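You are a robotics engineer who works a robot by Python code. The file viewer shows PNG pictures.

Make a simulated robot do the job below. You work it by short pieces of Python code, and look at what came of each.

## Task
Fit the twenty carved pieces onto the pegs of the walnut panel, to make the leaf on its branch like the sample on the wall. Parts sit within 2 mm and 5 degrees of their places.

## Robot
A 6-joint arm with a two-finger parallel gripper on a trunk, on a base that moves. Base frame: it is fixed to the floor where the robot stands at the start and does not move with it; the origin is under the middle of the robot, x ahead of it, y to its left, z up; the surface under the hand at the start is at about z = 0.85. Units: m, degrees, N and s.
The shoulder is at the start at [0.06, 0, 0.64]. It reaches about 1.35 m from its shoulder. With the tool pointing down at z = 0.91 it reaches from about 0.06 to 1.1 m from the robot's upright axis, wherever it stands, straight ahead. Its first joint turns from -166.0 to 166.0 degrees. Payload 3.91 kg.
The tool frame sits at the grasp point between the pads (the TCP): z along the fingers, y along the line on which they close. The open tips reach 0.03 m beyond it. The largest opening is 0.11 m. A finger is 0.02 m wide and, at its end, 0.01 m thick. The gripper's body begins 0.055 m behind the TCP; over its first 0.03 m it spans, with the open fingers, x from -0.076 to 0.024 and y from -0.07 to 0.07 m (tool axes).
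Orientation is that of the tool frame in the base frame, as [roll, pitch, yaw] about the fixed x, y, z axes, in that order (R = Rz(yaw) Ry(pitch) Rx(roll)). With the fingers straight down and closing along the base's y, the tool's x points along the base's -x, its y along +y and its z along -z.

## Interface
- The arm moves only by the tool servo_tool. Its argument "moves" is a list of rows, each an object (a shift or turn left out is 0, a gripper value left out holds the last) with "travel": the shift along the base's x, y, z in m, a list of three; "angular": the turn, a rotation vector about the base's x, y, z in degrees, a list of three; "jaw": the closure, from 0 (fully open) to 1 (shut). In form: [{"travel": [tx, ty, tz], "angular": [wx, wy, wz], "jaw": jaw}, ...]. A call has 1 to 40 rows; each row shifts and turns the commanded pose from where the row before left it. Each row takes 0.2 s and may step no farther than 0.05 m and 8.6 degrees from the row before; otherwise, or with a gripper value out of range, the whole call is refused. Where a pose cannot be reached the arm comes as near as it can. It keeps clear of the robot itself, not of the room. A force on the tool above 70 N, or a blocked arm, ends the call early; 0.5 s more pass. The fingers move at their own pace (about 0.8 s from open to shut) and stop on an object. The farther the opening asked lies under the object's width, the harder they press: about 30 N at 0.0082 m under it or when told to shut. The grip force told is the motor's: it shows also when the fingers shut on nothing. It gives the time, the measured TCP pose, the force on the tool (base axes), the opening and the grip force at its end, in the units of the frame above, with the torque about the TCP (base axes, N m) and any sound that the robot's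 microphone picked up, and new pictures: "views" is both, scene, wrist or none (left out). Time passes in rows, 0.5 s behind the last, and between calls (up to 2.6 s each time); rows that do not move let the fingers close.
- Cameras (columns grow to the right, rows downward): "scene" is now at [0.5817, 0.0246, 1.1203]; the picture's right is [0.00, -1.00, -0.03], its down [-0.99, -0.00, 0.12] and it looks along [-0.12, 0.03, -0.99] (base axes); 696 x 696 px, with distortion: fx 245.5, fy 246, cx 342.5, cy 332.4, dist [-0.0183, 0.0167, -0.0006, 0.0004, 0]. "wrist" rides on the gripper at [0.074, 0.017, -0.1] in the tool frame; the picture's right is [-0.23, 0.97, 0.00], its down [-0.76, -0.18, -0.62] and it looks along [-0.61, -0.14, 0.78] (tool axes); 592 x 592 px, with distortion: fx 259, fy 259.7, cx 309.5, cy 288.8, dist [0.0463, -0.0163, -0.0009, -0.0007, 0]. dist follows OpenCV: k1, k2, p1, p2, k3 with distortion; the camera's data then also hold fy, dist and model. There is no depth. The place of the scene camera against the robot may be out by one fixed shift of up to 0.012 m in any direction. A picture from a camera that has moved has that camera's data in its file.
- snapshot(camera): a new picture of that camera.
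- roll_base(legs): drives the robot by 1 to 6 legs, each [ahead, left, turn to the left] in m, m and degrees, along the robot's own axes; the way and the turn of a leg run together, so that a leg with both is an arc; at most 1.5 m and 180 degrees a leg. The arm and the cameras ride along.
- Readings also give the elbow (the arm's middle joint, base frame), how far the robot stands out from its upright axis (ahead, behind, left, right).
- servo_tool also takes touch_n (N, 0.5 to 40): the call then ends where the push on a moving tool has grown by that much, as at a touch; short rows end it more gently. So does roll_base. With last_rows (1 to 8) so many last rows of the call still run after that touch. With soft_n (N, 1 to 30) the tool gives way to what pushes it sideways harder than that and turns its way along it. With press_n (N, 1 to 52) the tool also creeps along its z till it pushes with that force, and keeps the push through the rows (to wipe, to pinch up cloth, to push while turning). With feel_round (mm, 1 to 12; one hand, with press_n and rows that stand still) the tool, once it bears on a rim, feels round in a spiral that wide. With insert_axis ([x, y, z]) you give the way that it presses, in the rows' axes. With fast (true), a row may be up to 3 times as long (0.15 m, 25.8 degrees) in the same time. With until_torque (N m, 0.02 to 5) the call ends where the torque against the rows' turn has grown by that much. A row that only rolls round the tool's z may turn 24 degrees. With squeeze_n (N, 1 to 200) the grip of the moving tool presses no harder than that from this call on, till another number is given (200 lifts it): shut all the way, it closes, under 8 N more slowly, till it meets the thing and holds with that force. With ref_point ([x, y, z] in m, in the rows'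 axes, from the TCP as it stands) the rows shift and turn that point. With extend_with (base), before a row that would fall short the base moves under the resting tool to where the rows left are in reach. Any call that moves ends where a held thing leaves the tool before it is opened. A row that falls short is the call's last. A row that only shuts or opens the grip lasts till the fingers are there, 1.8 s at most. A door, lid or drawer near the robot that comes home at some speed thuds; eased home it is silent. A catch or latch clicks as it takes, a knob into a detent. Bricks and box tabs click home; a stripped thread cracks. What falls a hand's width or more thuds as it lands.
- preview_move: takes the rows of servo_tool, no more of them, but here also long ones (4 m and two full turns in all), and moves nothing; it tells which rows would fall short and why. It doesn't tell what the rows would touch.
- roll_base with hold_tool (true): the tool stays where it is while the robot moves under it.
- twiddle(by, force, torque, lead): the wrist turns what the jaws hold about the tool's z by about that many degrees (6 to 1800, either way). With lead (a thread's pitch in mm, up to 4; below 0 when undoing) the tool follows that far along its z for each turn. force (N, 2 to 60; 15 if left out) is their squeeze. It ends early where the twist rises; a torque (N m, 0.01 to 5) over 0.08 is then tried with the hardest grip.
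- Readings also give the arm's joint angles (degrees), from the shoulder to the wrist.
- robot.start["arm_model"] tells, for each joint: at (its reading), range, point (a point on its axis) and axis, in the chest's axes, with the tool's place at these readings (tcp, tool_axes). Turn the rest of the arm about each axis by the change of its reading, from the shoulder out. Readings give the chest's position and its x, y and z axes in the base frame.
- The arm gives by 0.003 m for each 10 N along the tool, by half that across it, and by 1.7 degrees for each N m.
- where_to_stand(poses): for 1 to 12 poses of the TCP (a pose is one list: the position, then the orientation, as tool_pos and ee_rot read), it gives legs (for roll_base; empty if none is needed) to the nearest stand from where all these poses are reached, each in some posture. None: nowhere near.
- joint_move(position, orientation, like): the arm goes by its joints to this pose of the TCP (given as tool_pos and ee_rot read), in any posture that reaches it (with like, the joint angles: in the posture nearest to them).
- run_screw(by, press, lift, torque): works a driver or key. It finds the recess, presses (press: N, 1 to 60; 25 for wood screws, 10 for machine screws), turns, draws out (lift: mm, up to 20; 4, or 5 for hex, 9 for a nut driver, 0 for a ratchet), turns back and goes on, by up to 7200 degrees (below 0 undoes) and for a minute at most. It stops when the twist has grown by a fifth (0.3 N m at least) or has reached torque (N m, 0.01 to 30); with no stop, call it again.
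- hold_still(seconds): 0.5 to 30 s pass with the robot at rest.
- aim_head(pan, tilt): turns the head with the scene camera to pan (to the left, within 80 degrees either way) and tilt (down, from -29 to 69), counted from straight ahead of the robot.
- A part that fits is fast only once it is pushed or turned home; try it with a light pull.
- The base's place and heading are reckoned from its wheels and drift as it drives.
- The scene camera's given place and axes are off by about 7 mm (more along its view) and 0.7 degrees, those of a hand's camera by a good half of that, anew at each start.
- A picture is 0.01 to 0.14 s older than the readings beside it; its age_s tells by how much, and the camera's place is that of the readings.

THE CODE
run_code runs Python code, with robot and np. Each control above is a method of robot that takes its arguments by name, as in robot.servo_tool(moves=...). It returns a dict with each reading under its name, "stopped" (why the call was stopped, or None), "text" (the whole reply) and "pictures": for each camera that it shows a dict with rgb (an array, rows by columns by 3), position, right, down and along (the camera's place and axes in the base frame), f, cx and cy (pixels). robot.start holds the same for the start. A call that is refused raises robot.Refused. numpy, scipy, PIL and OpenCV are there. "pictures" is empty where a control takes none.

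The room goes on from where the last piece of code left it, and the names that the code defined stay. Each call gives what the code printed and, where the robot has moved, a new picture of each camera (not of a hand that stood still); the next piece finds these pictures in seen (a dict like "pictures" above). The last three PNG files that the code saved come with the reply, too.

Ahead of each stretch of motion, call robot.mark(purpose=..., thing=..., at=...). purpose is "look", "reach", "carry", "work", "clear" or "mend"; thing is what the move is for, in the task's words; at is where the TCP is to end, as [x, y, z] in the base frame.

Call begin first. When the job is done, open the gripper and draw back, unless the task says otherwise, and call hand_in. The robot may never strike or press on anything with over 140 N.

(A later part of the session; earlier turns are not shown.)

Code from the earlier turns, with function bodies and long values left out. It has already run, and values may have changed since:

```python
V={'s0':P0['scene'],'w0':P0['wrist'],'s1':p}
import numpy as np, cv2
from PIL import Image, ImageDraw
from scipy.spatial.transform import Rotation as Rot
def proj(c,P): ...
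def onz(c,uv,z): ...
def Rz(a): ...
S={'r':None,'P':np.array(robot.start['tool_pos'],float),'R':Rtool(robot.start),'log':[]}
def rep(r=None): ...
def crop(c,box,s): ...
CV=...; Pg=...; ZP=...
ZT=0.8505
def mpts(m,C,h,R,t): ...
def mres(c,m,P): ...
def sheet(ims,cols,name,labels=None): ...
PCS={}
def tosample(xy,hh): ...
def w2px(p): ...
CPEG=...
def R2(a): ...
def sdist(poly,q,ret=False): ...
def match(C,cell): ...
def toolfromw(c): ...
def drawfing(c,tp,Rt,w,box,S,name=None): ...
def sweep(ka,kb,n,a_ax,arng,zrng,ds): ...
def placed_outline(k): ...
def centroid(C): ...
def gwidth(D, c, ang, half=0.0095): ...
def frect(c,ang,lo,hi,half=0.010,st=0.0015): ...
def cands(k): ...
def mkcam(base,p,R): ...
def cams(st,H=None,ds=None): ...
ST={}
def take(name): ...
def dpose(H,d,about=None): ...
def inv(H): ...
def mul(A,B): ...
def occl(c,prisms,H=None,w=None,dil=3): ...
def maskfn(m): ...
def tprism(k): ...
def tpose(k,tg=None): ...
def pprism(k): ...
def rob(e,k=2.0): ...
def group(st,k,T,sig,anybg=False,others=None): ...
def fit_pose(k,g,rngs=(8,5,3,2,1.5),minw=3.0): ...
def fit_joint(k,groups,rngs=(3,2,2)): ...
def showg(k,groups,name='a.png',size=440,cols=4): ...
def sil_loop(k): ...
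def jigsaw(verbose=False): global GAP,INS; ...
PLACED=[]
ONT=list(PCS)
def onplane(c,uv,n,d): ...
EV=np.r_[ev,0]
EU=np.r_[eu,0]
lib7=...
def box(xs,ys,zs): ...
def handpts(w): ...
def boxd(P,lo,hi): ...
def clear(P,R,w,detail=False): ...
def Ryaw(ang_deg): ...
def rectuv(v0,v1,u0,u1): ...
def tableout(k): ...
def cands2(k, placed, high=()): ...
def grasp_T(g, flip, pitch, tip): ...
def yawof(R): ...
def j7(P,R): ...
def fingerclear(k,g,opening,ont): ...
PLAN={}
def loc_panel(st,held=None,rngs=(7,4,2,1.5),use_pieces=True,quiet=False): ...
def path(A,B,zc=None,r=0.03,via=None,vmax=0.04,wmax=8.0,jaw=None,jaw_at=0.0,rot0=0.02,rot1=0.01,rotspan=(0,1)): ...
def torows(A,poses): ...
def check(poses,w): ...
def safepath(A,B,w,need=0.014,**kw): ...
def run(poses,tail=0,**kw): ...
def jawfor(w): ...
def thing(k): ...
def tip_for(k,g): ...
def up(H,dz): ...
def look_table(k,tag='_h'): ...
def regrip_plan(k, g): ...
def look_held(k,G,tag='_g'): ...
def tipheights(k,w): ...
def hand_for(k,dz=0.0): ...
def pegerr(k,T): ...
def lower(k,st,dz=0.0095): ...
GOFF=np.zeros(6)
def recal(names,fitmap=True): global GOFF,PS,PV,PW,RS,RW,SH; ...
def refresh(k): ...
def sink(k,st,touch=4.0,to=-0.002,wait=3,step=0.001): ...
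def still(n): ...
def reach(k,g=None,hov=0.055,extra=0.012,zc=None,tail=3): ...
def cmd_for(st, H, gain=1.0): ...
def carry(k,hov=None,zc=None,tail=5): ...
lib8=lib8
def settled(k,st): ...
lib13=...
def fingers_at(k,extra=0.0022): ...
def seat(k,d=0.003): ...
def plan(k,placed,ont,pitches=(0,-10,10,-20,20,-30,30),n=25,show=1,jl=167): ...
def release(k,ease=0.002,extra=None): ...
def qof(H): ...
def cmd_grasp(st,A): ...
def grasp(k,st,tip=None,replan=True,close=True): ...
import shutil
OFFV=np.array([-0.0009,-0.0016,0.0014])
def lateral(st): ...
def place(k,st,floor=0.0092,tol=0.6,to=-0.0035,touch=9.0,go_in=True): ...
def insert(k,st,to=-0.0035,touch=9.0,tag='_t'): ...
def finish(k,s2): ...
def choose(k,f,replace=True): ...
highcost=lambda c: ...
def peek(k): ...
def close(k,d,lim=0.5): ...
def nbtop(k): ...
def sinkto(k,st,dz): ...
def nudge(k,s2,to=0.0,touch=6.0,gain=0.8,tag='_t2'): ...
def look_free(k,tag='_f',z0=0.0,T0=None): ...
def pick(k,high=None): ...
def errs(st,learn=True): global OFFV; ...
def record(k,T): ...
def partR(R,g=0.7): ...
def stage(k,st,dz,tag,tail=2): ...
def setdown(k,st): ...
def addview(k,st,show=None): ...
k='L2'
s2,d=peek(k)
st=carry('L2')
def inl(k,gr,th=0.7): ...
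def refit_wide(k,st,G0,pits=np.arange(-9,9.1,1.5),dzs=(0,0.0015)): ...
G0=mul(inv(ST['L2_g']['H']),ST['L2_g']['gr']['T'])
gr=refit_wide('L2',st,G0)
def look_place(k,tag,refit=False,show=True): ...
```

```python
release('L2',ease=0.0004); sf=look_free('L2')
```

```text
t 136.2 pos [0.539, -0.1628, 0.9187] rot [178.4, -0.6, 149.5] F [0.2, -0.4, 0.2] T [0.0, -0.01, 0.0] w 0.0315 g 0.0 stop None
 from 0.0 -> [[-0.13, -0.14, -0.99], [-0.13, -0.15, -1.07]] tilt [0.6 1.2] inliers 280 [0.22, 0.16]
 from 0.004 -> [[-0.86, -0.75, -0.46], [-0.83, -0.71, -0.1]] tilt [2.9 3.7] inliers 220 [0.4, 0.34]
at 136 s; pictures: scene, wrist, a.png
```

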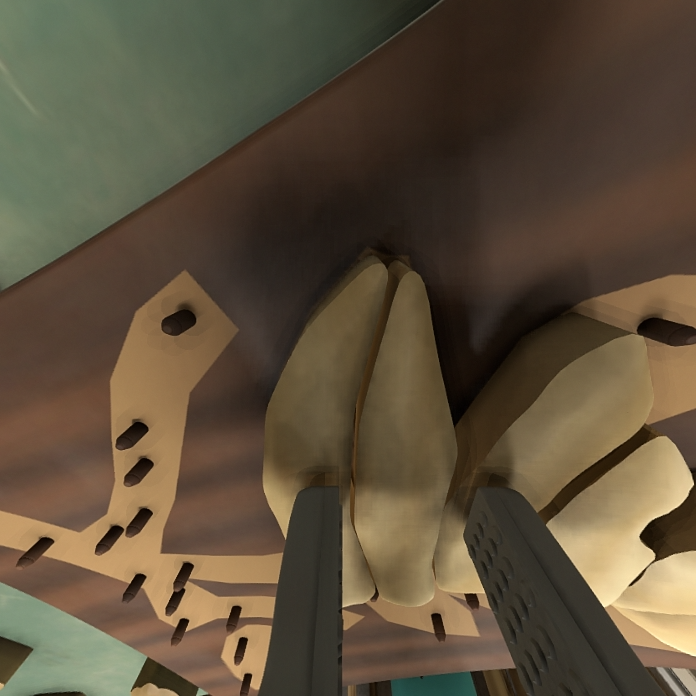

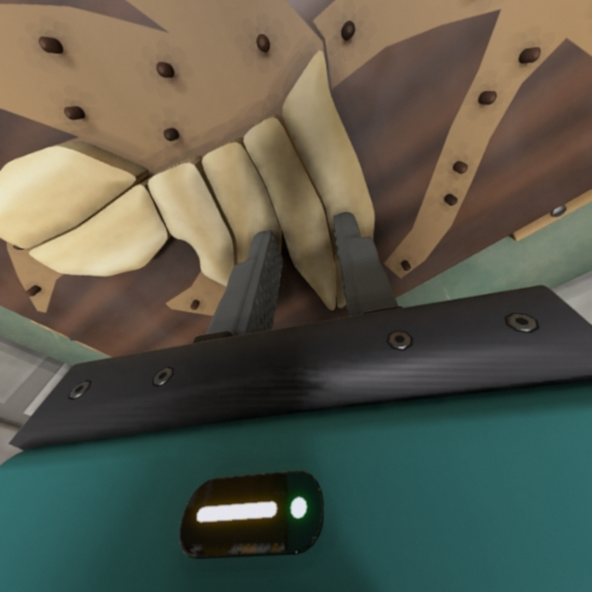

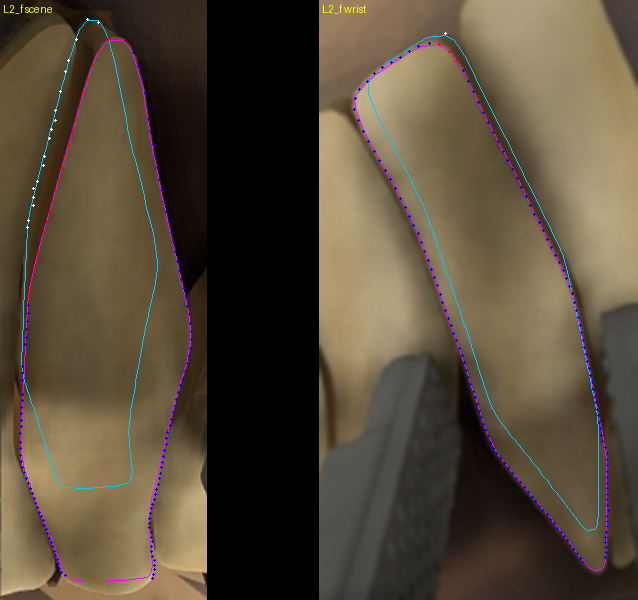

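```python
record('L2',sf['gr']['T'])
def hand_for(k,dz=0.0):
    H=mul(tpose(k),inv(PCS[k]['G'])); y=H[1][:,1]; ax=np.cross(y,[0,0,1.]); ax/=np.linalg.norm(ax)
    H=dpose(H,np.r_[0,0,0,-ax*np.arcsin(y[2])],about=np.r_[Pg[list(CPEG[k]),:2].mean(0),ZP+0.003])   # the pads stay upright
    assert abs(H[1][2,1])<1e-3
    return up(H,dz)
cw=cams(ST['L2_h'])[1]
b=onz(cw,np.array([130,297.]),ZT+0.02); print('spindle base',b@EV,b@EU); t_=onplane(cw,[(5,450)],EU,b@EU); print('spindle seen up to',t_@EV,t_[:,2])
t_=onplane(CV['s2'],[(271,293),(196,290),(165,285),(121,282)],EU,b@EU); print(np.c_[t_@EV,t_[:,2]])
crop(V['s2'],(0,120,330,440),4).save('a.png')
g=plan('L11',PLACED,ONT,pitches=(0,),show=3); p=PCS['L11']
for pit in (0,8,15,22):
    G=grasp_T(g,g['flip'],pit,0.003); A=mul((p['t'],p['R']),G); B=mul(tpose('L11'),G)
    print(pit,'at',(A[0]@EV).round(3),(A[0]@EU).round(3),clear(*A,g['w']+.012,True),clear(A[0]+[0,0,.045]+EU*0.02,A[1],g['w']+.012,True),clear(*B,g['w'],True))
```

```text
spindle base 0.551717374870226 -0.5971356667633302
spindle seen up to [0.5515] [0.9904]
[[0.5522 0.8723]
 [0.5538 1.0087]
 [0.5597 1.0497]
 [0.5611 1.0977]]
L11 tot 7.4 ang 106 w 35 s 8 ov 1 span 19 wedge 0.20 peg 2.9 nb {} | pitch 0 yaw -172>16 j7 -151>-34 (-0.0, 'shelf') (0.041, 'bench') fc 63
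L11 tot 7.7 ang 105 w 36 s -1 ov 5 span 13 wedge 0.00 peg -1.6 nb {} | pitch 0 yaw -174>15 j7 -150>-33 (-0.001, 'shelf') (0.041, 'bench') fc 73
L11 tot 7.7 ang 103 w 36 s -3 ov 7 span 12 wedge 0.00 peg -1.6 nb {} | pitch 0 yaw -175>13 j7 -148>-31 (-0.001, 'shelf') (0.041, 'bench') fc 76
0 at 0.62 -0.488 (0.012, 'shelf') (0.013, 'back') (0.041, 'bench')
8 at 0.616 -0.488 (0.008, 'shelf') (0.023, 'shelf') (0.03, 'bench')
15 at 0.612 -0.487 (0.002, 'bench') (0.026, 'shelf') (0.02, 'bench')
22 at 0.609 -0.486 (-0.009, 'bench') (0.029, 'shelf') (0.009, 'bench')
at 136 s; pictures: a.png
```

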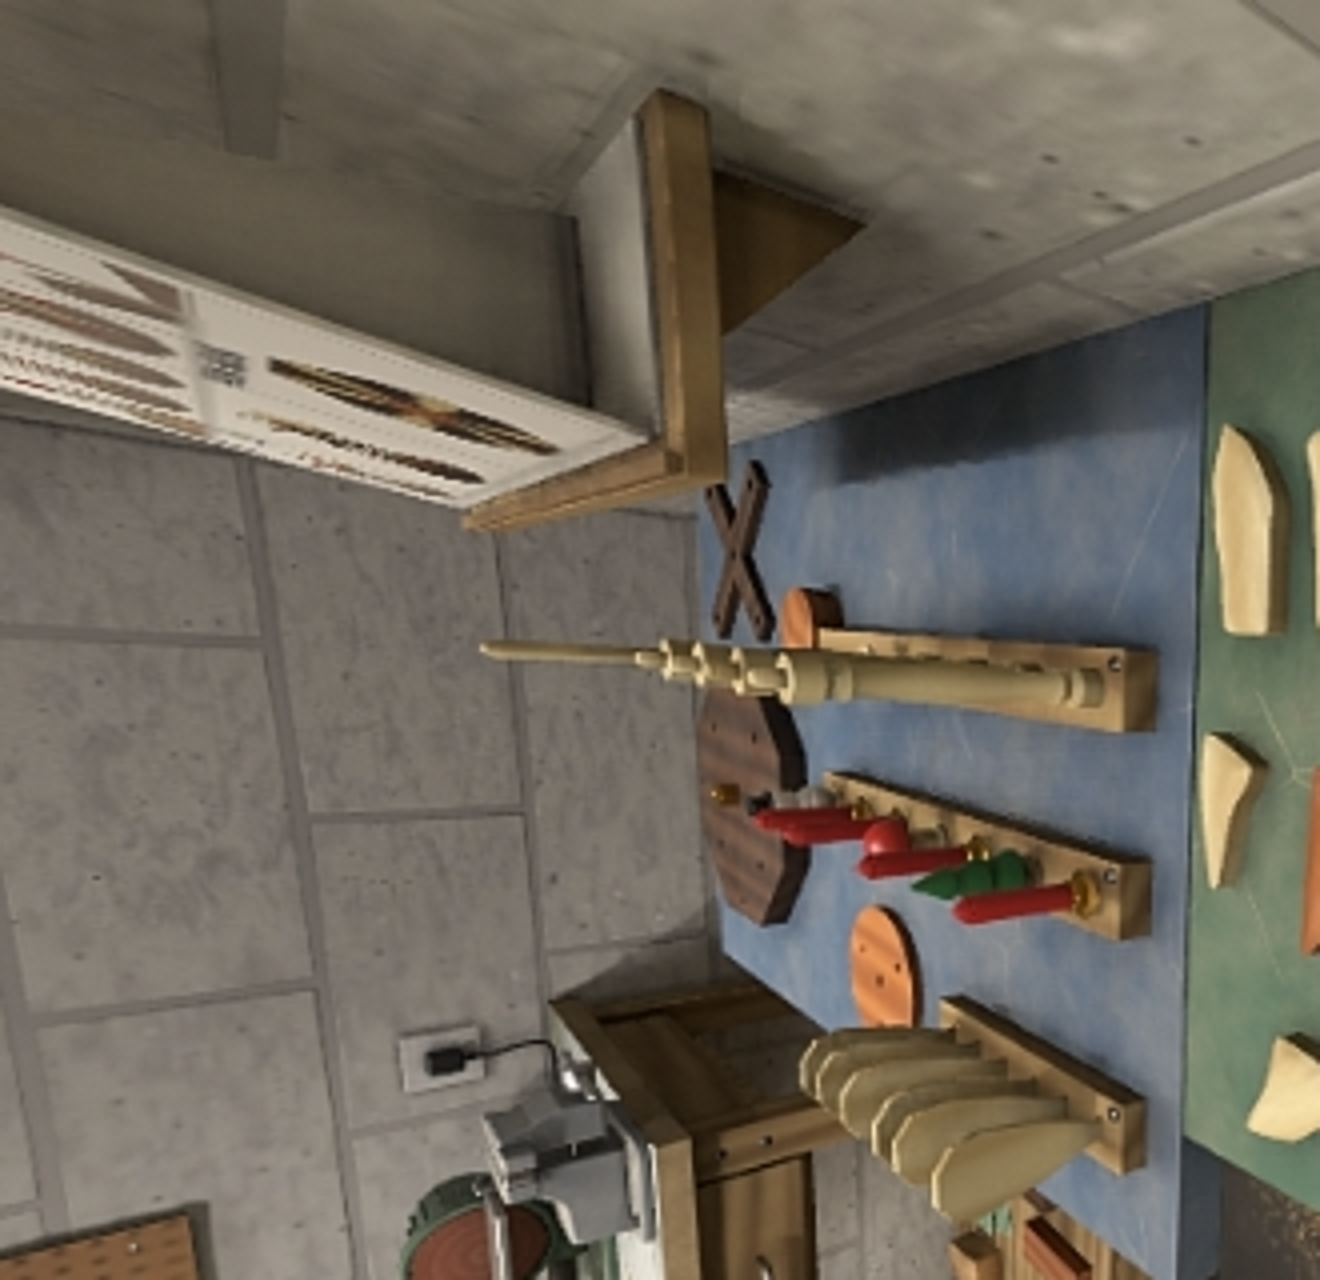

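```python
lib7b=lib7.replace("(-0.085,0,-0.13,0.04)","(-0.085,0,-0.13,0.04),(-0.08,0.012,-0.11,0.04),(-0.08,-0.012,-0.11,0.04)").replace("np.array([.62,-.565,RACKZ])","np.array([.58,-.584,RACKZ])").replace("(-.06,.06),(-.055,-.085)","(-.064,.064),(-.055,-.085)").replace("(Q[16:,2]-r[16:]-ZP-0.02).min()","(Q[16:,2]-r[16:]-np.where(Q[16:,1]>-0.12,ZP,ZT)-0.02).min()")
exec(lib7b)
def reach(k,g=None,hov=0.055,extra=0.012,zc=None,tail=3,side=0,need=0.014):
    g=g or PLAN[k]; p=PCS[k]; G=g['Gfix'] if 'Gfix' in g else grasp_T(g,g['flip'],g['pitch'],tip_for(k,g)); A0=mul((p['t'],p['R']),G); A=up(A0,hov); op=g['w']+extra; g['op']=op
    A=(A[0]+side-OFFV,A[1]); zc=zc or max(A[0][2]+0.008,ZP+0.03+0.045)
    ps_,cl,j=safepath((S['P'],S['R']),A,op,zc=zc,jaw=jawfor(op),jaw_at=0.035,rot0=0.03,need=need); print('reach',k,len(ps_),'rows',cl,j)
    robot.mark(purpose='reach',thing=thing(k),at=[float(v) for v in A0[0]])
    run(ps_,tail=tail); return look_table(k)
def carry(k,hov=None,zc=None,tail=5,lift=None,need=0.014):
    if hov is None: hov=nbtop(k)+0.0045
    B=hand_for(k,hov); B=(B[0]-OFFV,B[1]); w=S['r']['grip_width']; zc=zc or hand_for(k,0.047)[0][2]; A=(S['P'],S['R']); pre=[]
    if lift is not None:
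        for d in lift: pre.append((A[0]+d,A[1],None))
        A=pre[-1][:2]; print('lift',check(pre,w))
    ps_,cl,j=safepath(A,B,w,zc=zc,rot0=0.03 if lift is None else 0.0,rot1=0.03,r=0.022,need=need); print('carry',k,len(ps_),'rows',cl,j)
    robot.mark(purpose='carry',thing=thing(k),at=[float(v) for v in hand_for(k)[0]])
    if k in ONT: ONT.remove(k)
    run(pre+ps_,tail=tail); rep(); st=look_place(k,'_p',True); errs(st); return st
PLAN['L11']=g
st=reach('L11',hov=0.045,side=EU*0.022-EV*0.008); errs(st); print(S['r']['stands out'],S['r']['tool_pos'])
```

```text
reach L11 30 rows (0.017, 'shelf') 152
seen off by [ 1.3  1.  -0.4] [ 0.54  0.2  -0.2 ] [0.17, 0.24] [178, 139]
shape res 0.10 h [11.6 12.1 12.7]
L11 moved [ 0.03  0.35 -0.03] sd [0.07 0.03 0.08] res 0.06 h 12.1
inset 0.92 gap 1.65
   H-cmd [ 0.5 -5.7  0.6] OFFV [-1.2 -4.6  0. ]
[0.751, 0.305, 0.482, 0.305] [0.6496, 0.4169, 0.9289]
at 144 s; pictures: scene, wrist, a.png
```

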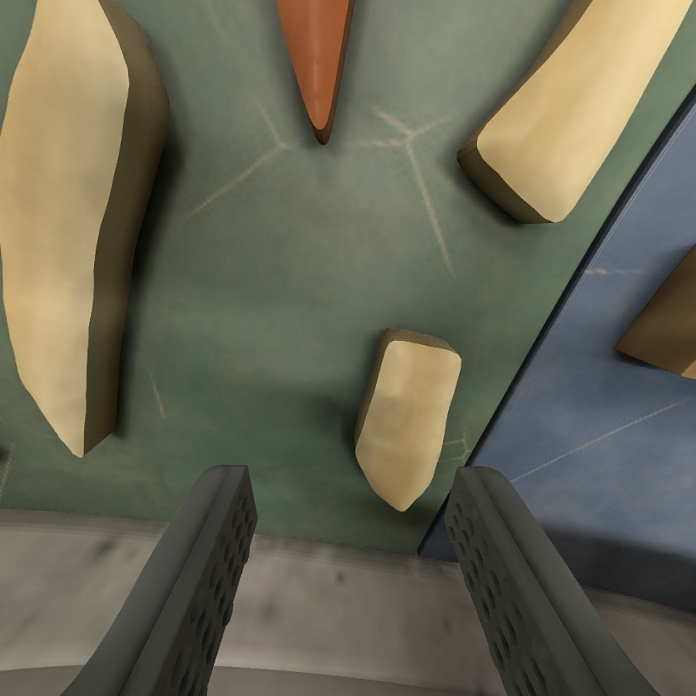

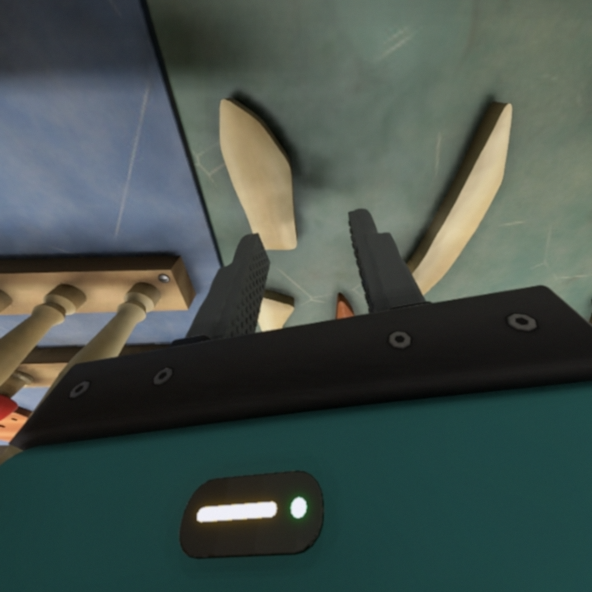

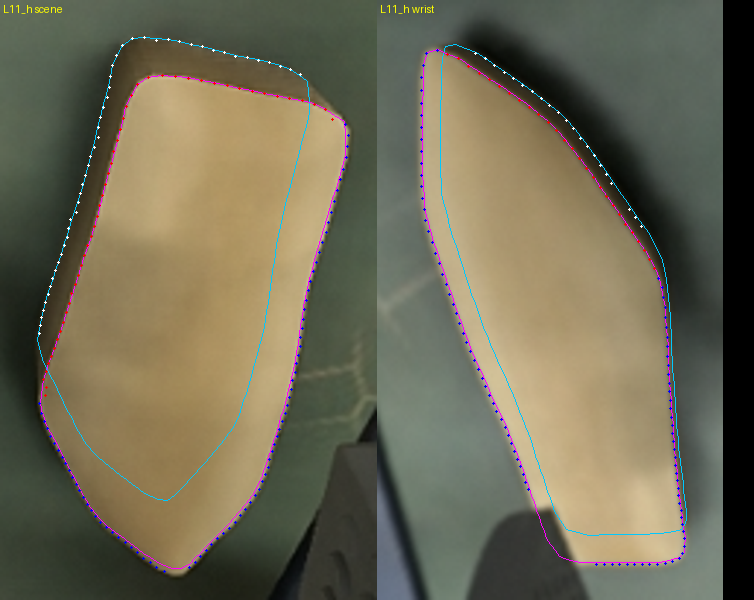

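```python
def cmd_grasp(st,A):
    e=st['H'][0]-st['cmd'][0]; O=OFFV-GOFF[:3]; off=O+0.5*(e-O)
    rv=Rot.from_matrix(st['H'][1]@st['cmd'][1].T).as_rotvec()*0.6
    return A[0]-off,Rot.from_rotvec(-rv).as_matrix()@A[1]
def grasp(k,st,tip=None,replan=True,close=True,viaz=0.025):
    if replan: PLAN[k]=regrip_plan(k,PLAN[k])
    g=PLAN[k]; g['tip']=tip or tip_for(k,g); G=g['Gfix'] if 'Gfix' in g else grasp_T(g,g['flip'],g['pitch'],g['tip']); g['G']=G
    T=st['gr']['T']; T=(T[0],Rz(np.degrees(np.arctan2(T[1][1,0],T[1][0,0])))); A=mul(T,G); Cm=cmd_grasp(st,A)
    print('clear',clear(*A,g['op'],True),clear(A[0]+[0,0,viaz],A[1],g['op'],True)); assert min(clear(*A,g['op']),clear(A[0]+[0,0,viaz],A[1],g['op']))>0.004
    robot.mark(purpose='reach',thing=thing(k),at=[float(v) for v in A[0]])
    ps_=path((S['P'],S['R']),Cm,via=[Cm[0]+[0,0,viaz]],r=0.008,vmax=0.02,rot0=0,rot1=0.02,rotspan=(0,0.7))
    ps_+=[(Cm[0],Cm[1],None)]
    if close: ps_+=[(Cm[0],Cm[1],1.0)]
    run(ps_); rep()
    if close: s2=look_held(k,G); fingers_at(k); errs(s2); return s2
st=grasp('L11',st,viaz=0.02); shutil.copy('a.png','b.png')
st=carry('L11',lift=[np.array([0,0,0.008]),np.array([0,0,0.02])+EU*0.006,np.array([0,0,0.033])+EU*0.022-EV*0.008])
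```

```text
grip w 35.0 s 8 ov 1 span 18 wedge 0.19 peg 2.8 {} fc 63.5
clear (0.01, 'shelf') (-0.001, 'shelf')
Traceback (most recent call last):
  File "code71", line 17, in <module>
    st=grasp('L11',st,viaz=0.02); shutil.copy('a.png','b.png')
  File "code71", line 10, in grasp
    print('clear',clear(*A,g['op'],True),clear(A[0]+[0,0,viaz],A[1],g['op'],True)); assert min(clear(*A,g['op']),clear(A[0]+[0,0,viaz],A[1],g['op']))>0.004
                                                                                           ^^^^^^^^^^^^^^^^^^^^^^^^^^^^^^^^^^^^^^^^^^^^^^^^^^^^^^^^^^^^^^^^
AssertionError
at 144 s; pictures: none, as the robot has not moved
```

```python
def grasp(k,st,tip=None,replan=True,close=True,via=np.array([0,0,0.025]),op=None):
    if replan: PLAN[k]=regrip_plan(k,PLAN[k])
    g=PLAN[k]; g['tip']=tip or tip_for(k,g); G=g['Gfix'] if 'Gfix' in g else grasp_T(g,g['flip'],g['pitch'],g['tip']); g['G']=G
    if op: g['op']=op
    T=st['gr']['T']; T=(T[0],Rz(np.degrees(np.arctan2(T[1][1,0],T[1][0,0])))); A=mul(T,G); Cm=cmd_grasp(st,A)
    ps_=path((S['P'],S['R']),Cm,via=[Cm[0]+via],r=0.008,vmax=0.02,rot0=0,rot1=0.02,rotspan=(0,0.7),jaw=jawfor(op) if op else None)
    cl=min(clear(P+A[0]-Cm[0],R,g['op'],True) for P,R,_ in ps_); print('clear',cl); assert cl[0]>0.004
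    robot.mark(purpose='reach',thing=thing(k),at=[float(v) for v in A[0]])
    ps_+=[(Cm[0],Cm[1],None)]
    if close: ps_+=[(Cm[0],Cm[1],1.0)]
    run(ps_); rep()
    if close: s2=look_held(k,G); fingers_at(k); errs(s2); return s2
st=grasp('L11',st,replan=False,via=np.array([0,0,0.018])+EU*0.009,op=PLAN['L11']['w']+0.022); shutil.copy('a.png','b.png')
st=carry('L11',lift=[np.array([0,0,0.007])+EU*0.002,np.array([0,0,0.018])+EU*0.012,np.array([0,0,0.033])+EU*0.026-EV*0.008])
```

```text
clear (0.004, 'shelf')
Traceback (most recent call last):
  File "code72", line 14, in <module>
    st=grasp('L11',st,replan=False,via=np.array([0,0,0.018])+EU*0.009,op=PLAN['L11']['w']+0.022); shutil.copy('a.png','b.png')
  File "code72", line 8, in grasp
    cl=min(clear(P+A[0]-Cm[0],R,g['op'],True) for P,R,_ in ps_); print('clear',cl); assert cl[0]>0.004
                                                                                           ^^^^^^^^^^^
AssertionError
at 144 s; pictures: none, as the robot has not moved
```

```python
def grasp(k,st,tip=None,replan=True,close=True,via=np.array([0,0,0.025]),op=None,guard=None):
    if replan: PLAN[k]=regrip_plan(k,PLAN[k])
    g=PLAN[k]; g['tip']=tip or tip_for(k,g); G=g['Gfix'] if 'Gfix' in g else grasp_T(g,g['flip'],g['pitch'],g['tip']); g['G']=G
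    if op: g['op']=op
    T=st['gr']['T']; T=(T[0],Rz(np.degrees(np.arctan2(T[1][1,0],T[1][0,0])))); A=mul(T,G); Cm=cmd_grasp(st,A)
    ps_=path((S['P'],S['R']),Cm,via=[Cm[0]+via],r=0.008,vmax=0.02,rot0=0,rot1=0.02,rotspan=(0,0.7),jaw=jawfor(op) if op else None)
    cl=min(clear(P+A[0]-Cm[0],R,g['op'],True) for P,R,_ in ps_); print('clear',cl); assert cl[0]>0.004
    robot.mark(purpose='reach',thing=thing(k),at=[float(v) for v in A[0]])
    ps_+=[(Cm[0],Cm[1],None)]
    if guard:
        r=run(ps_,touch_n=guard); assert not r['stopped']; ps_=[]
    if close: ps_+=[(Cm[0],Cm[1],1.0)]
    if ps_: run(ps_)
    rep()
    if close: s2=look_held(k,G); fingers_at(k); errs(s2); return s2
st=grasp('L11',st,replan=False,via=np.array([0,0,0.015])+EU*0.011,op=PLAN['L11']['w']+0.03,guard=6.0); shutil.copy('a.png','b.png')
st=carry('L11',lift=[np.array([0,0,0.006])+EU*0.004,np.array([0,0,0.016])+EU*0.014,np.array([0,0,0.033])+EU*0.028-EV*0.008])
```

```text
clear (0.006, 'shelf')
t 146.9 pos [0.6567, 0.4388, 0.8833] rot [179.9, 0.0, 7.4] F [-1.0, -0.7, 0.6] T [0.0, -0.02, 0.04] w 0.0334 g 29.6 stop None
L11 moved [-0.    0.11 -0.  ] sd [0.06 0.03 0.07] res 0.08 h 12.0
inset 0.91 gap 1.65
in hand: off plan [ 0.6  0.2 -0.3] [ 0.41 -0.13 -1.21] z 0.8509 tilt [ 0.14 -0.39] [0.29, 0.17] [64, 124] res 0.10
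fingertips over the bottom (mm) [2.8 2.9 2.6 2.6] h 12.0
finger room: peg 29 2.8 mm {}
   H-cmd [-0.8 -6.1  0.8] OFFV [-1.1 -5.2  0.3]
lift ((0.006, 'shelf'), 152)
carry L11 24 rows (0.02, 'back') 149
t 154.1 pos [0.4535, -0.1219, 0.922] rot [180.0, -0.1, -164.4] F [0.2, -0.6, -0.8] T [0.0, 0.02, 0.01] w 0.033 g 30.1 stop None
loc L11_p d [-0.8 -1.5  0.7  0.7  0.5 -0.6] sd [0.04 0.04 0.03] ds [-0.3   0.69  0.26] [(255, 0.08), (290, 0.06), (295, 0.37)]
151 [0.42, 0.52] shift (tool) [-0.1  0.4  0.4] turn (tool) [-0.3  0.  -0.2]
149 [0.42, 0.52] shift (tool) [-0.1  0.3  0.5] turn (tool) [-0.3 -0.1 -0.2]
149 [0.41, 0.51] shift (tool) [-0.1  0.3  0.5] turn (tool) [-0.3 -0.1 -0.2]
 in hand moved [ 0.02  0.37 -0.44] [0.3 0.1 0.2] [0.42, 0.52] | holes off pegs [[-1.3, 0.45, 21.76], [-1.25, 0.26, 21.81]]
   H-cmd [-2.4 -5.2  2.3] OFFV [-1.5 -5.2  1. ]
at 154 s; pictures: scene, wrist, b.png, a.png
```

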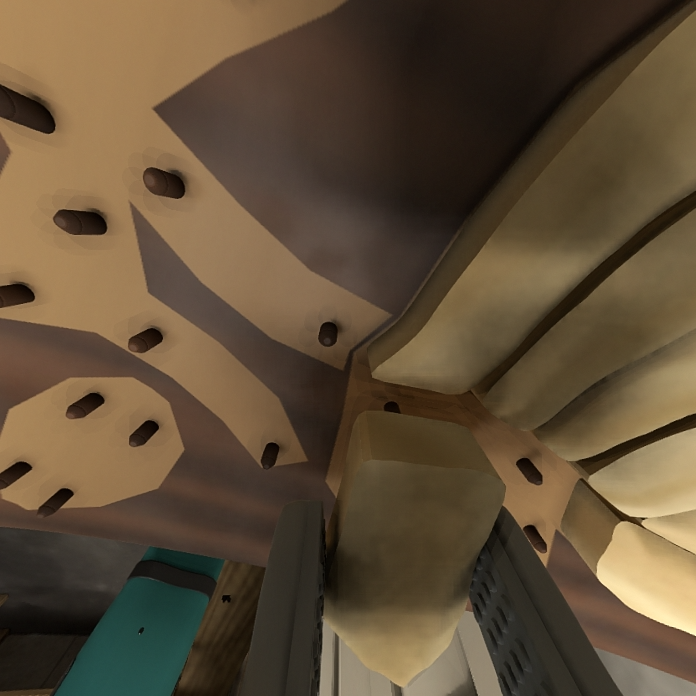

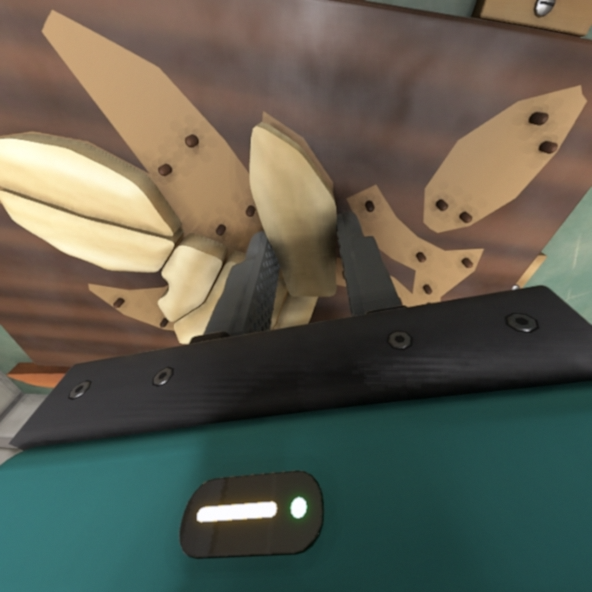

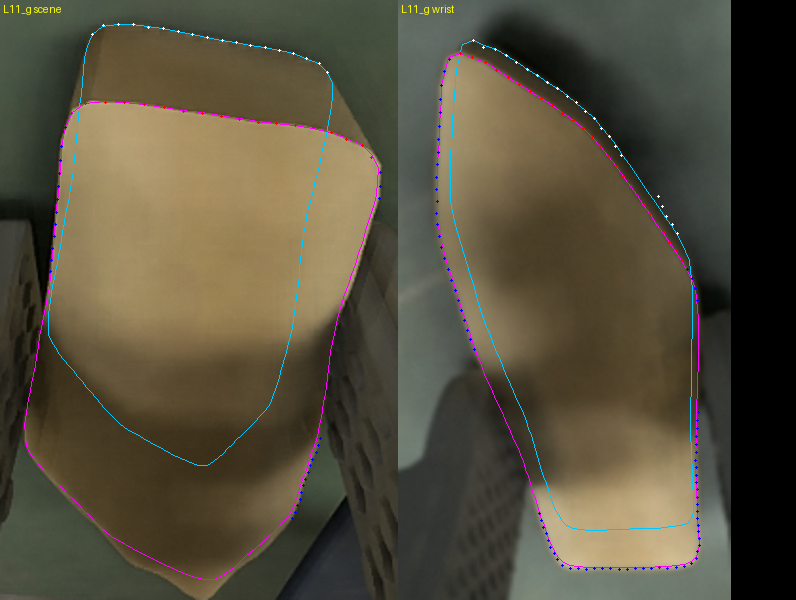

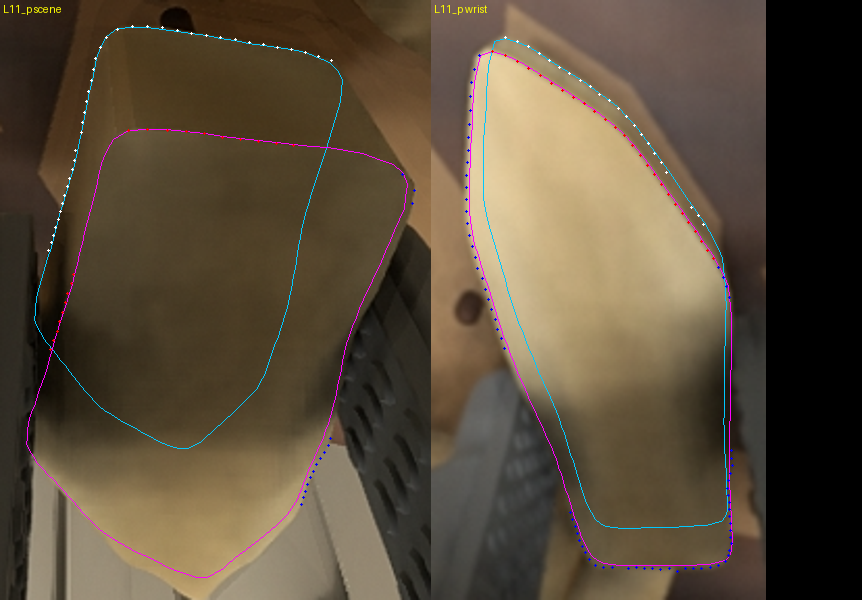

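```python
print([ (l['clock'],l['head pan, tilt']) for l in S['log'][5::12]])
for n in ['L1_p','L3_p','L4_p','L6_p','L2_p','L2_t','L2_f','L11_p']: print(n,(ST[n]['ds']*1e3).round(2),round(yawof(ST[n]['H'][1])))
s_=ST['L11_p']; loc_panel(s_,held=('L11',PCS['L11']['G']),use_pieces=False); print(s_['ds']*1e3)
```

```text
[(16.2, [0.0, 21.9]), (39.7, [0.0, 21.9]), (65.8, [0.0, 21.9]), (92.4, [0.0, 21.9]), (120.7, [0.0, 21.9]), (154.1, [0.0, 21.9])]
L1_p [-0.    0.1  -0.06 -0.27  0.18 -0.  ] -31
L3_p [-0.    0.04 -0.03 -0.25 -0.14 -0.09] -52
L4_p [ 0.06  0.05 -0.04 -0.68 -0.93 -0.11] -30
L6_p [ 0.08 -0.05 -0.06 -0.21 -1.02 -0.45] -107
L2_p [ 0.02  0.1  -0.05 -0.01 -0.01 -0.16] -31
L2_t [-0.01  0.22 -0.    0.49  0.18 -0.11] -31
L2_f [-0.    0.2   0.    0.42  0.09  0.1 ] -31
L11_p [-0.3   0.69  0.26  0.03 -0.95 -0.25] 16
loc L11_p d [-0.8 -1.5  0.7  0.7  0.6 -0.6] sd [0.04 0.04 0.03] ds [-0.34  0.73  0.3 ] [(254, 0.08), (290, 0.06)]
[-0.3425  0.7305  0.2971  0.0492 -0.6184 -0.6388]
at 154 s; pictures: none, as the robot has not moved
```

```python
PCS['L11']['G']=mul(inv(ST['L11_g']['H']),ST['L11_g']['gr']['T'])
st=look_place('L11','_p2',True); print((st['H'][0]-ST['L11_p']['H'][0])*1e3,[(ST[n]['s']['age_s'],ST[n]['w']['age_s']) for n in ('L11_p','L11_p2')])
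```

```text
loc L11_p2 d [-0.8 -1.5  0.7  0.8  0.5 -0.5] sd [0.04 0.04 0.03] ds [-0.3   0.68  0.28] [(255, 0.08), (289, 0.06), (324, 0.36)]
 in hand moved [ 0.04  0.37 -0.4 ] [0.2 0.1 0.2] [0.44, 0.45] | holes off pegs [[-1.28, 0.45, 21.8], [-1.23, 0.25, 21.86]]
[-0.0133 -0.0079  0.0083] [(0.11, 0.142), (0.11, 0.142)]
at 154 s; pictures: a.png
```

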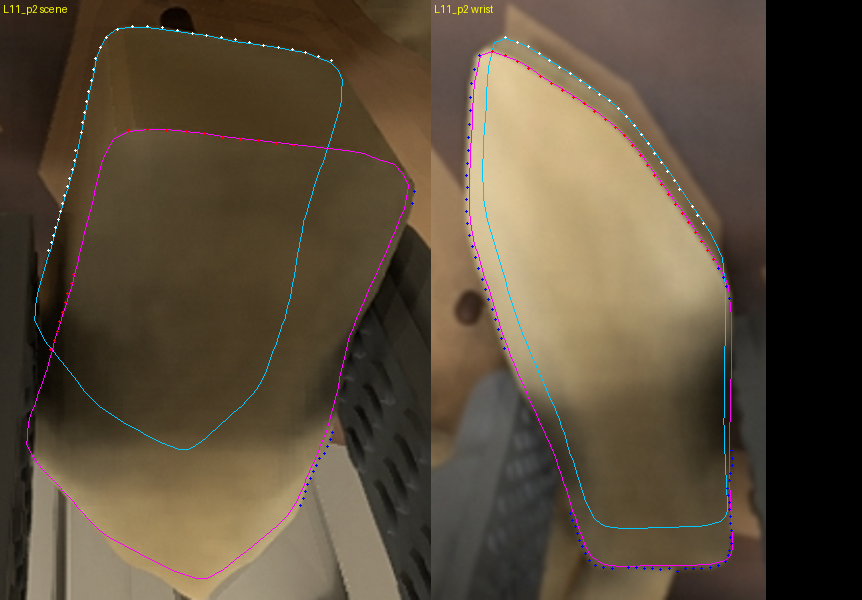

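```python
k='L11'; G0=mul(inv(ST['L11_g']['H']),ST['L11_g']['gr']['T'])
for f_ in (0,0.5,1):
    s_=dict(st); s_['ds']=st['ds']*f_; T=mul(s_['H'],G0); gr=group(s_,k,T,[.001,.001,.001,.006,.006,.01],anybg=True,others=[]); fit_pose(k,gr,rngs=(4,3,2,1.5))
    print(f_,gr['e'],inl(k,gr),((gr['T'][0]-T[0])*1e3).round(2),pegerr(k,gr['T']).round(2).tolist())
ims=[]
for c,(idx,q,n) in zip(cams(st),st['ME']):
    im=Image.fromarray(c['rgb']); d=ImageDraw.Draw(im)
    for p_ in q: d.point(tuple(p_),fill=(0,255,255))
    for p_ in proj(c,np.c_[Pg[:,:2],np.full(40,ZP+0.007)]): d.ellipse([p_[0]-1,p_[1]-1,p_[0]+1,p_[1]+1],fill=(255,0,0))
    ims.append(im)
sheet(ims,2,'a.png')
```

```text
0 [0.23, 0.39] 182 [ 0.07 -0.09  0.1 ] [[-1.24, -0.1, 22.29], [-1.24, -0.11, 22.36]]
0.5 [0.3, 0.15] 184 [ 0.06  0.14 -0.13] [[-1.26, 0.18, 22.06], [-1.23, 0.06, 22.13]]
1 [0.44, 0.45] 150 [ 0.04  0.37 -0.4 ] [[-1.28, 0.45, 21.8], [-1.23, 0.25, 21.86]]
at 154 s; pictures: a.png
```

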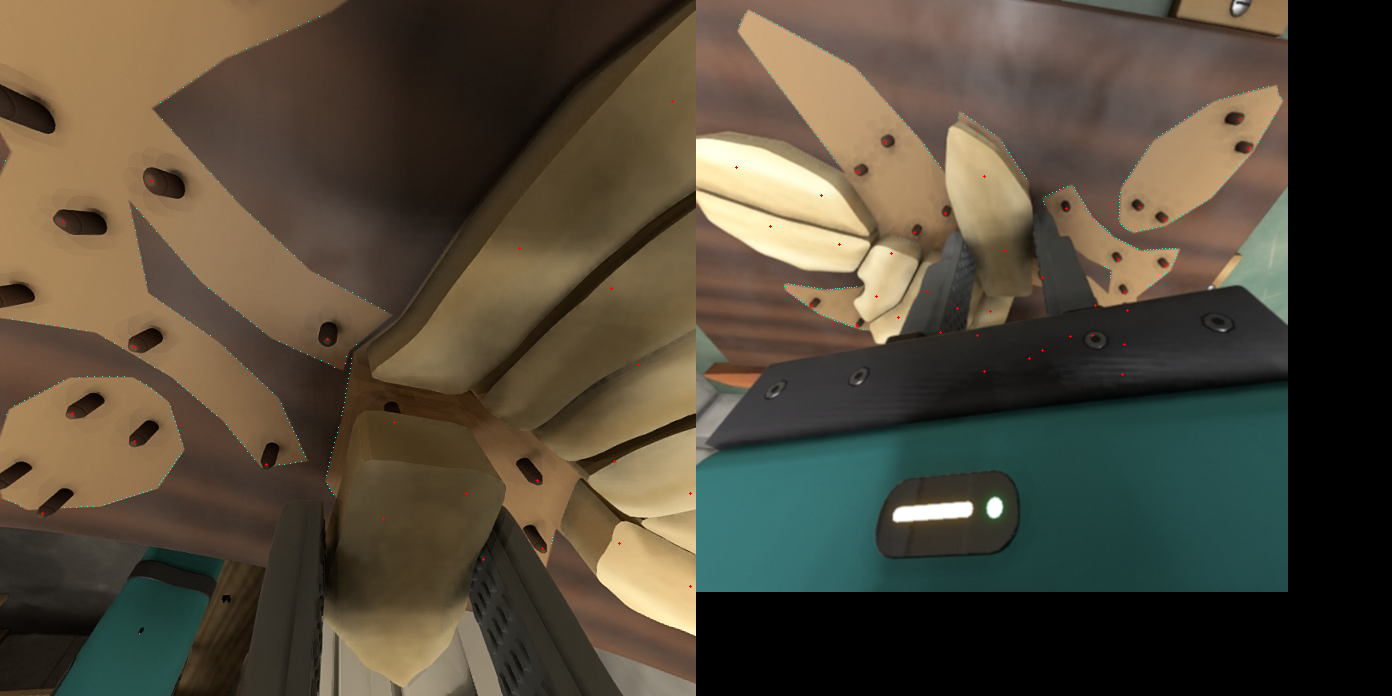

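```python
PCS[k]['G']=G0; st['err']=pegerr(k,mul(st['H'],G0)); print(st['err'].round(2).tolist())
s2=setdown('L11',st)
```

```text
[[-1.31, -0.0, 22.24], [-1.3, -0.03, 22.25]]
loc L11_q d [-0.8 -0.5 -0.   0.4  1.  -0.6] sd [0.03 0.04 0.03] ds [-0.14  0.31 -0.02] [(233, 0.07), (262, 0.06), (282, 0.32)]
 in hand moved [-0.04  0.1   0.07] [-0.   0.2  0. ] [0.32, 0.14] | holes off pegs [[-0.69, 1.28, 14.87], [-0.68, 1.25, 14.89]]
loc L11_r d [-0.5 -0.4  0.5  0.4  1.   0.5] sd [0.03 0.04 0.03] ds [-0.15  0.31 -0.04] [(209, 0.1), (247, 0.05), (235, 0.29)]
 in hand moved [ 0.06  0.07 -0.04] [0.1 0.  0.1] [0.25, 0.11] | holes off pegs [[-0.12, 1.34, 8.8], [-0.11, 1.3, 8.82]]
t 158.5 F [1.2, 1.3, 8.3] T [-0.06, 0.13, -0.02]  
loc L11_t d [-0.7 -0.4 -0.4  0.7  0.5 -0.2] sd [0.03 0.04 0.04] ds [-0.16  0.35  0.03] [(158, 0.09), (226, 0.06), (197, 0.28)]
 in hand moved [0.01 0.1  0.  ] [-0.  -0.2  0.3] [0.23, 0.13] | holes off pegs [[0.24, 0.28, -0.51], [0.24, 0.26, -0.39]]
 piece itself: [[0.24, 0.48, -0.44], [0.3, 0.26, -0.45]] tilt [-0.1  0.5]
at 159 s; pictures: scene, wrist, a.png
```

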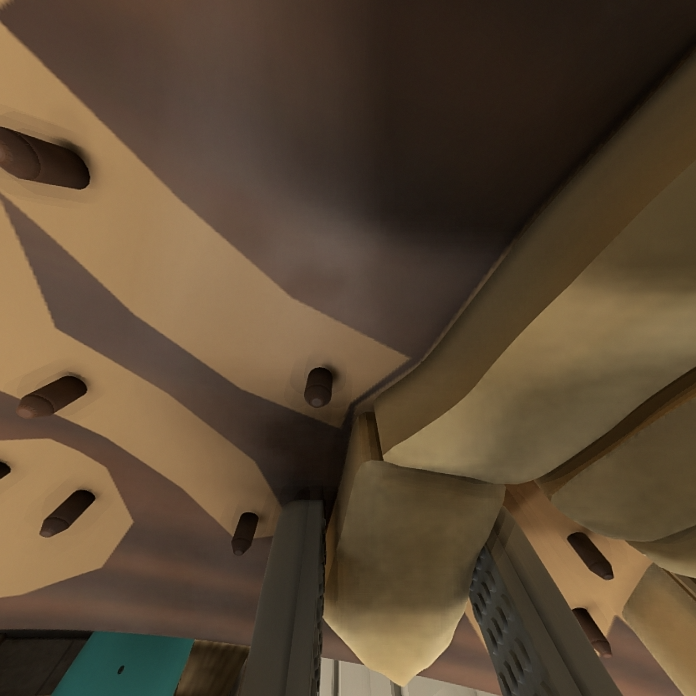

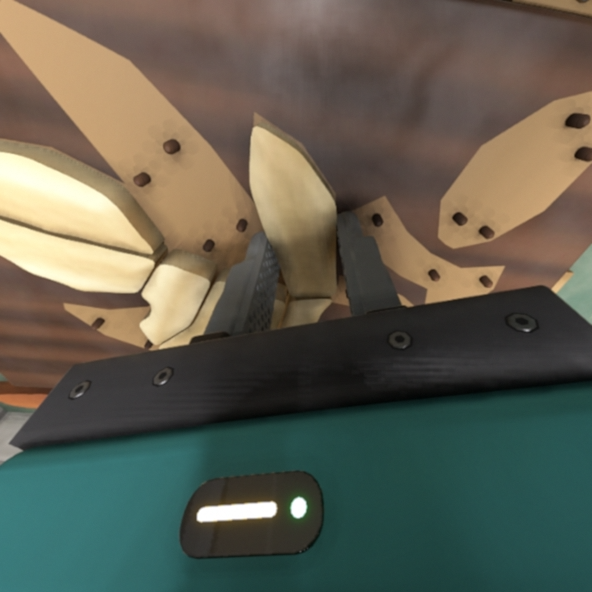

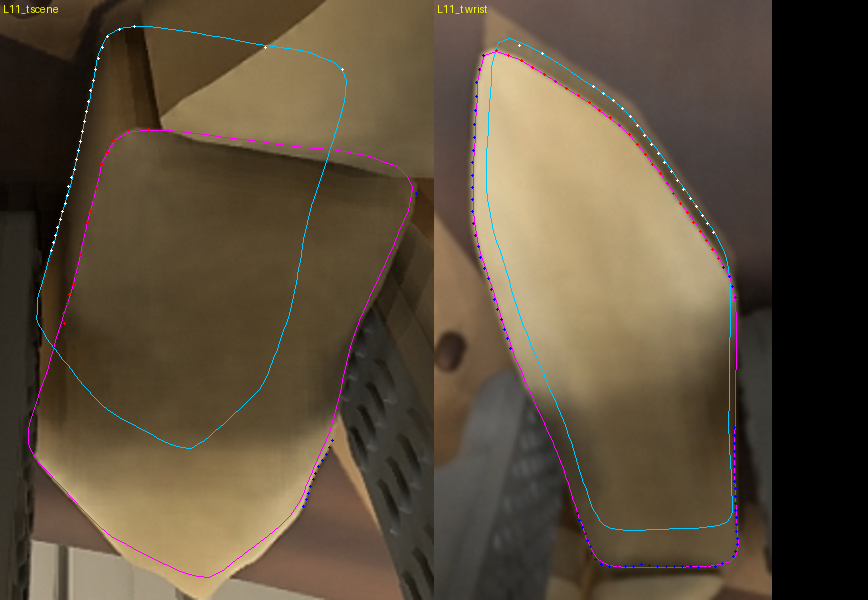

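```python
finish('L11',s2)
recal(['sv7','sv9','L7_s','L1_p','L3_p','L4_q0','L6_q0','L2_q2','L11_q','L11_r'])
PLAN['L10']=plan('L10',PLACED,ONT,pitches=(0,),show=4)
```

```text
finger room: peg 29 2.7 mm {'L11': -0.9}
t 159.2 pos [0.4551, -0.1232, 0.8999] rot [-180.0, -0.3, -164.4] F [-0.3, -0.2, 0.3] T [0.02, 0.01, 0.0] w 0.0375 g 0.1 stop None
cal [-0.52  0.62  0.23  0.33  0.15 -0.82 -0.42  0.27 -0.2   0.43  0.21 -0.84  0.06  0.83 -0.34 -0.62 -0.65  0.04  0.39 -0.38 -0.44]
sd  [0.32 0.33 0.86 1.09 1.12 1.56 0.3  0.37 1.36 1.08 1.11 1.56 0.03 0.03 1.3  0.3  0.31 0.85 0.95 1.03 1.42]
map moved 0.03595744493981989 res [0.05, 0.05, 0.06, 0.05, 0.1, 0.06, 0.06, 0.06, 0.07, 0.07, 0.06, 0.06, 0.07, 0.08, 0.04, 0.05, 0.07, 0.05, 0.07, 0.04]
[[-0.5, -0.9, 0.0], [0.0, -0.7, -0.1], [0.0, -1.3, -0.2], [-1.1, -1.5, 0.3], [-0.7, -0.3, 0.1], [-1.1, -0.6, -0.2], [-1.0, -0.9, 0.0], [-1.0, 0.0, -0.4], [-0.8, -0.4, 0.1], [-0.5, -0.3, 0.6]]
L10 tot 1.7 ang 128 w 23 s -6 ov 10 span 16 wedge 0.00 peg -3.5 nb {'L11': 3.9} | pitch 0 yaw -16>-141 j7 46>115 (0.02, 'back') (0.041, 'bench') fc 72
L10 tot 1.8 ang 126 w 23 s -6 ov 10 span 19 wedge 0.00 peg -3.2 nb {'L11': 3.6} | pitch 0 yaw -18>-143 j7 47>117 (0.02, 'back') (0.041, 'bench') fc 72
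L10 tot 1.8 ang 128 w 23 s -6 ov 10 span 16 wedge 0.00 peg -3.5 nb {'L11': 3.9} | pitch 0 yaw -196>38 j7 -134>-64 (0.041, 'bench') (0.041, 'bench') fc 72
L10 tot 1.8 ang 126 w 23 s -7 ov 10 span 19 wedge 0.00 peg -3.2 nb {} | pitch 0 yaw -18>-143 j7 47>117 (0.019, 'back') (0.041, 'bench') fc 74
at 159 s; pictures: scene, wrist
```

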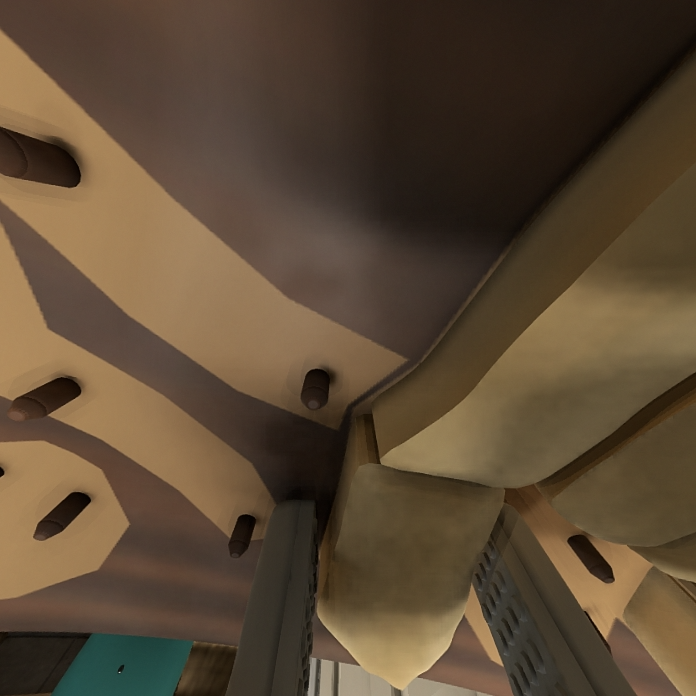

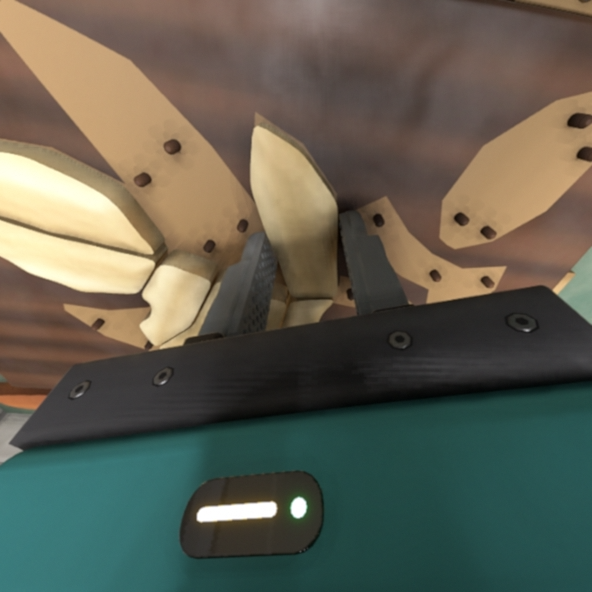

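```python
exec(lib13.replace("print('finger room","fingers_at.nb=nb; print('finger room").replace("for j in PLACED for d in","for j in PLACED if j!=k for d in"))
lib8=lib8.replace("[.0003]*3,[.0008]*3]","[.0002]*3,[.0006]*3]"); exec(lib8)
st=pick('L10')
st=carry('L10')
```

```text
reach L10 15 rows (0.019, 'back') 46
seen off by [0.5 0.3 0.8] [ 0.09 -0.21  0.21] [0.35, 0.23] [236, 193]
shape res 0.11 h [13.6 14.2 14.9]
L10 moved [-0.01  0.06  0.02] sd [0.09 0.08 0.06] res 0.05 h 14.2
inset 0.90 gap 1.62
   H-cmd [-2.7  0.2  2.5] OFFV [-1.9 -3.3  1.5]
grip w 23.5 s -6 ov 10 span 14 wedge 0.02 peg -3.5 {'L11': 3.9} fc 71.6
clear (0.019, 'back')
t 165.2 pos [0.6222, 0.3188, 0.8871] rot [179.9, 0.1, 163.7] F [0.0, 0.0, -1.6] T [0.01, 0.03, 0.04] w 0.0227 g 29.6 stop None
L10 moved [-0.01  0.04  0.01] sd [0.09 0.08 0.05] res 0.04 h 14.2
inset 0.90 gap 1.61
in hand: off plan [ 0.1  0.  -0.1] [ 0.12 -0.1  -0.73] z 0.8497 tilt [-0.06  0.07] [0.24, 0.17] [98, 104] res 0.11
fingertips over the bottom (mm) [8.1 8.2 8.1 8.1] h 14.2
finger room: peg 32 -3.8 mm {'L11': 3.5}
   H-cmd [-1.4 -1.4  0.8] OFFV [-1.8 -2.6  1.3]
carry L10 20 rows (0.018, 'back') 118
t 170.8 pos [0.4256, -0.1757, 0.9297] rot [-180.0, 0.0, 37.5] F [-0.6, -0.1, -0.2] T [-0.03, -0.01, 0.01] w 0.0225 g 29.9 stop None
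loc L10_p d [-1.  -1.1  0.6  0.2  0.4 -1.5] sd [0.04 0.05 0.04] ds [-0.05  0.09  0.04] [(132, 0.1), (176, 0.04), (476, 0.36)]
128 [0.5, 0.27] shift (tool) [-2.   0.   1.2] turn (tool) [ 0.3 -0.9 -0.7]
124 [0.54, 0.28] shift (tool) [-2.1 -0.1  1.3] turn (tool) [ 0.7 -1.4 -0.7]
116 [0.47, 0.25] shift (tool) [-2.   0.   0.8] turn (tool) [ 0.4 -0.4 -0.7]
 in hand moved [-1.62 -1.24 -1.15] [-0.3  0.9  0.7] [0.5, 0.27] | holes off pegs [[1.6, -1.08, 22.4], [1.93, -1.51, 23.24]]
   H-cmd [ 1.8 -2.7  2.6] OFFV [-0.5 -2.7  1.7]
at 171 s; pictures: scene, wrist, c.png, b.png, a.png
```

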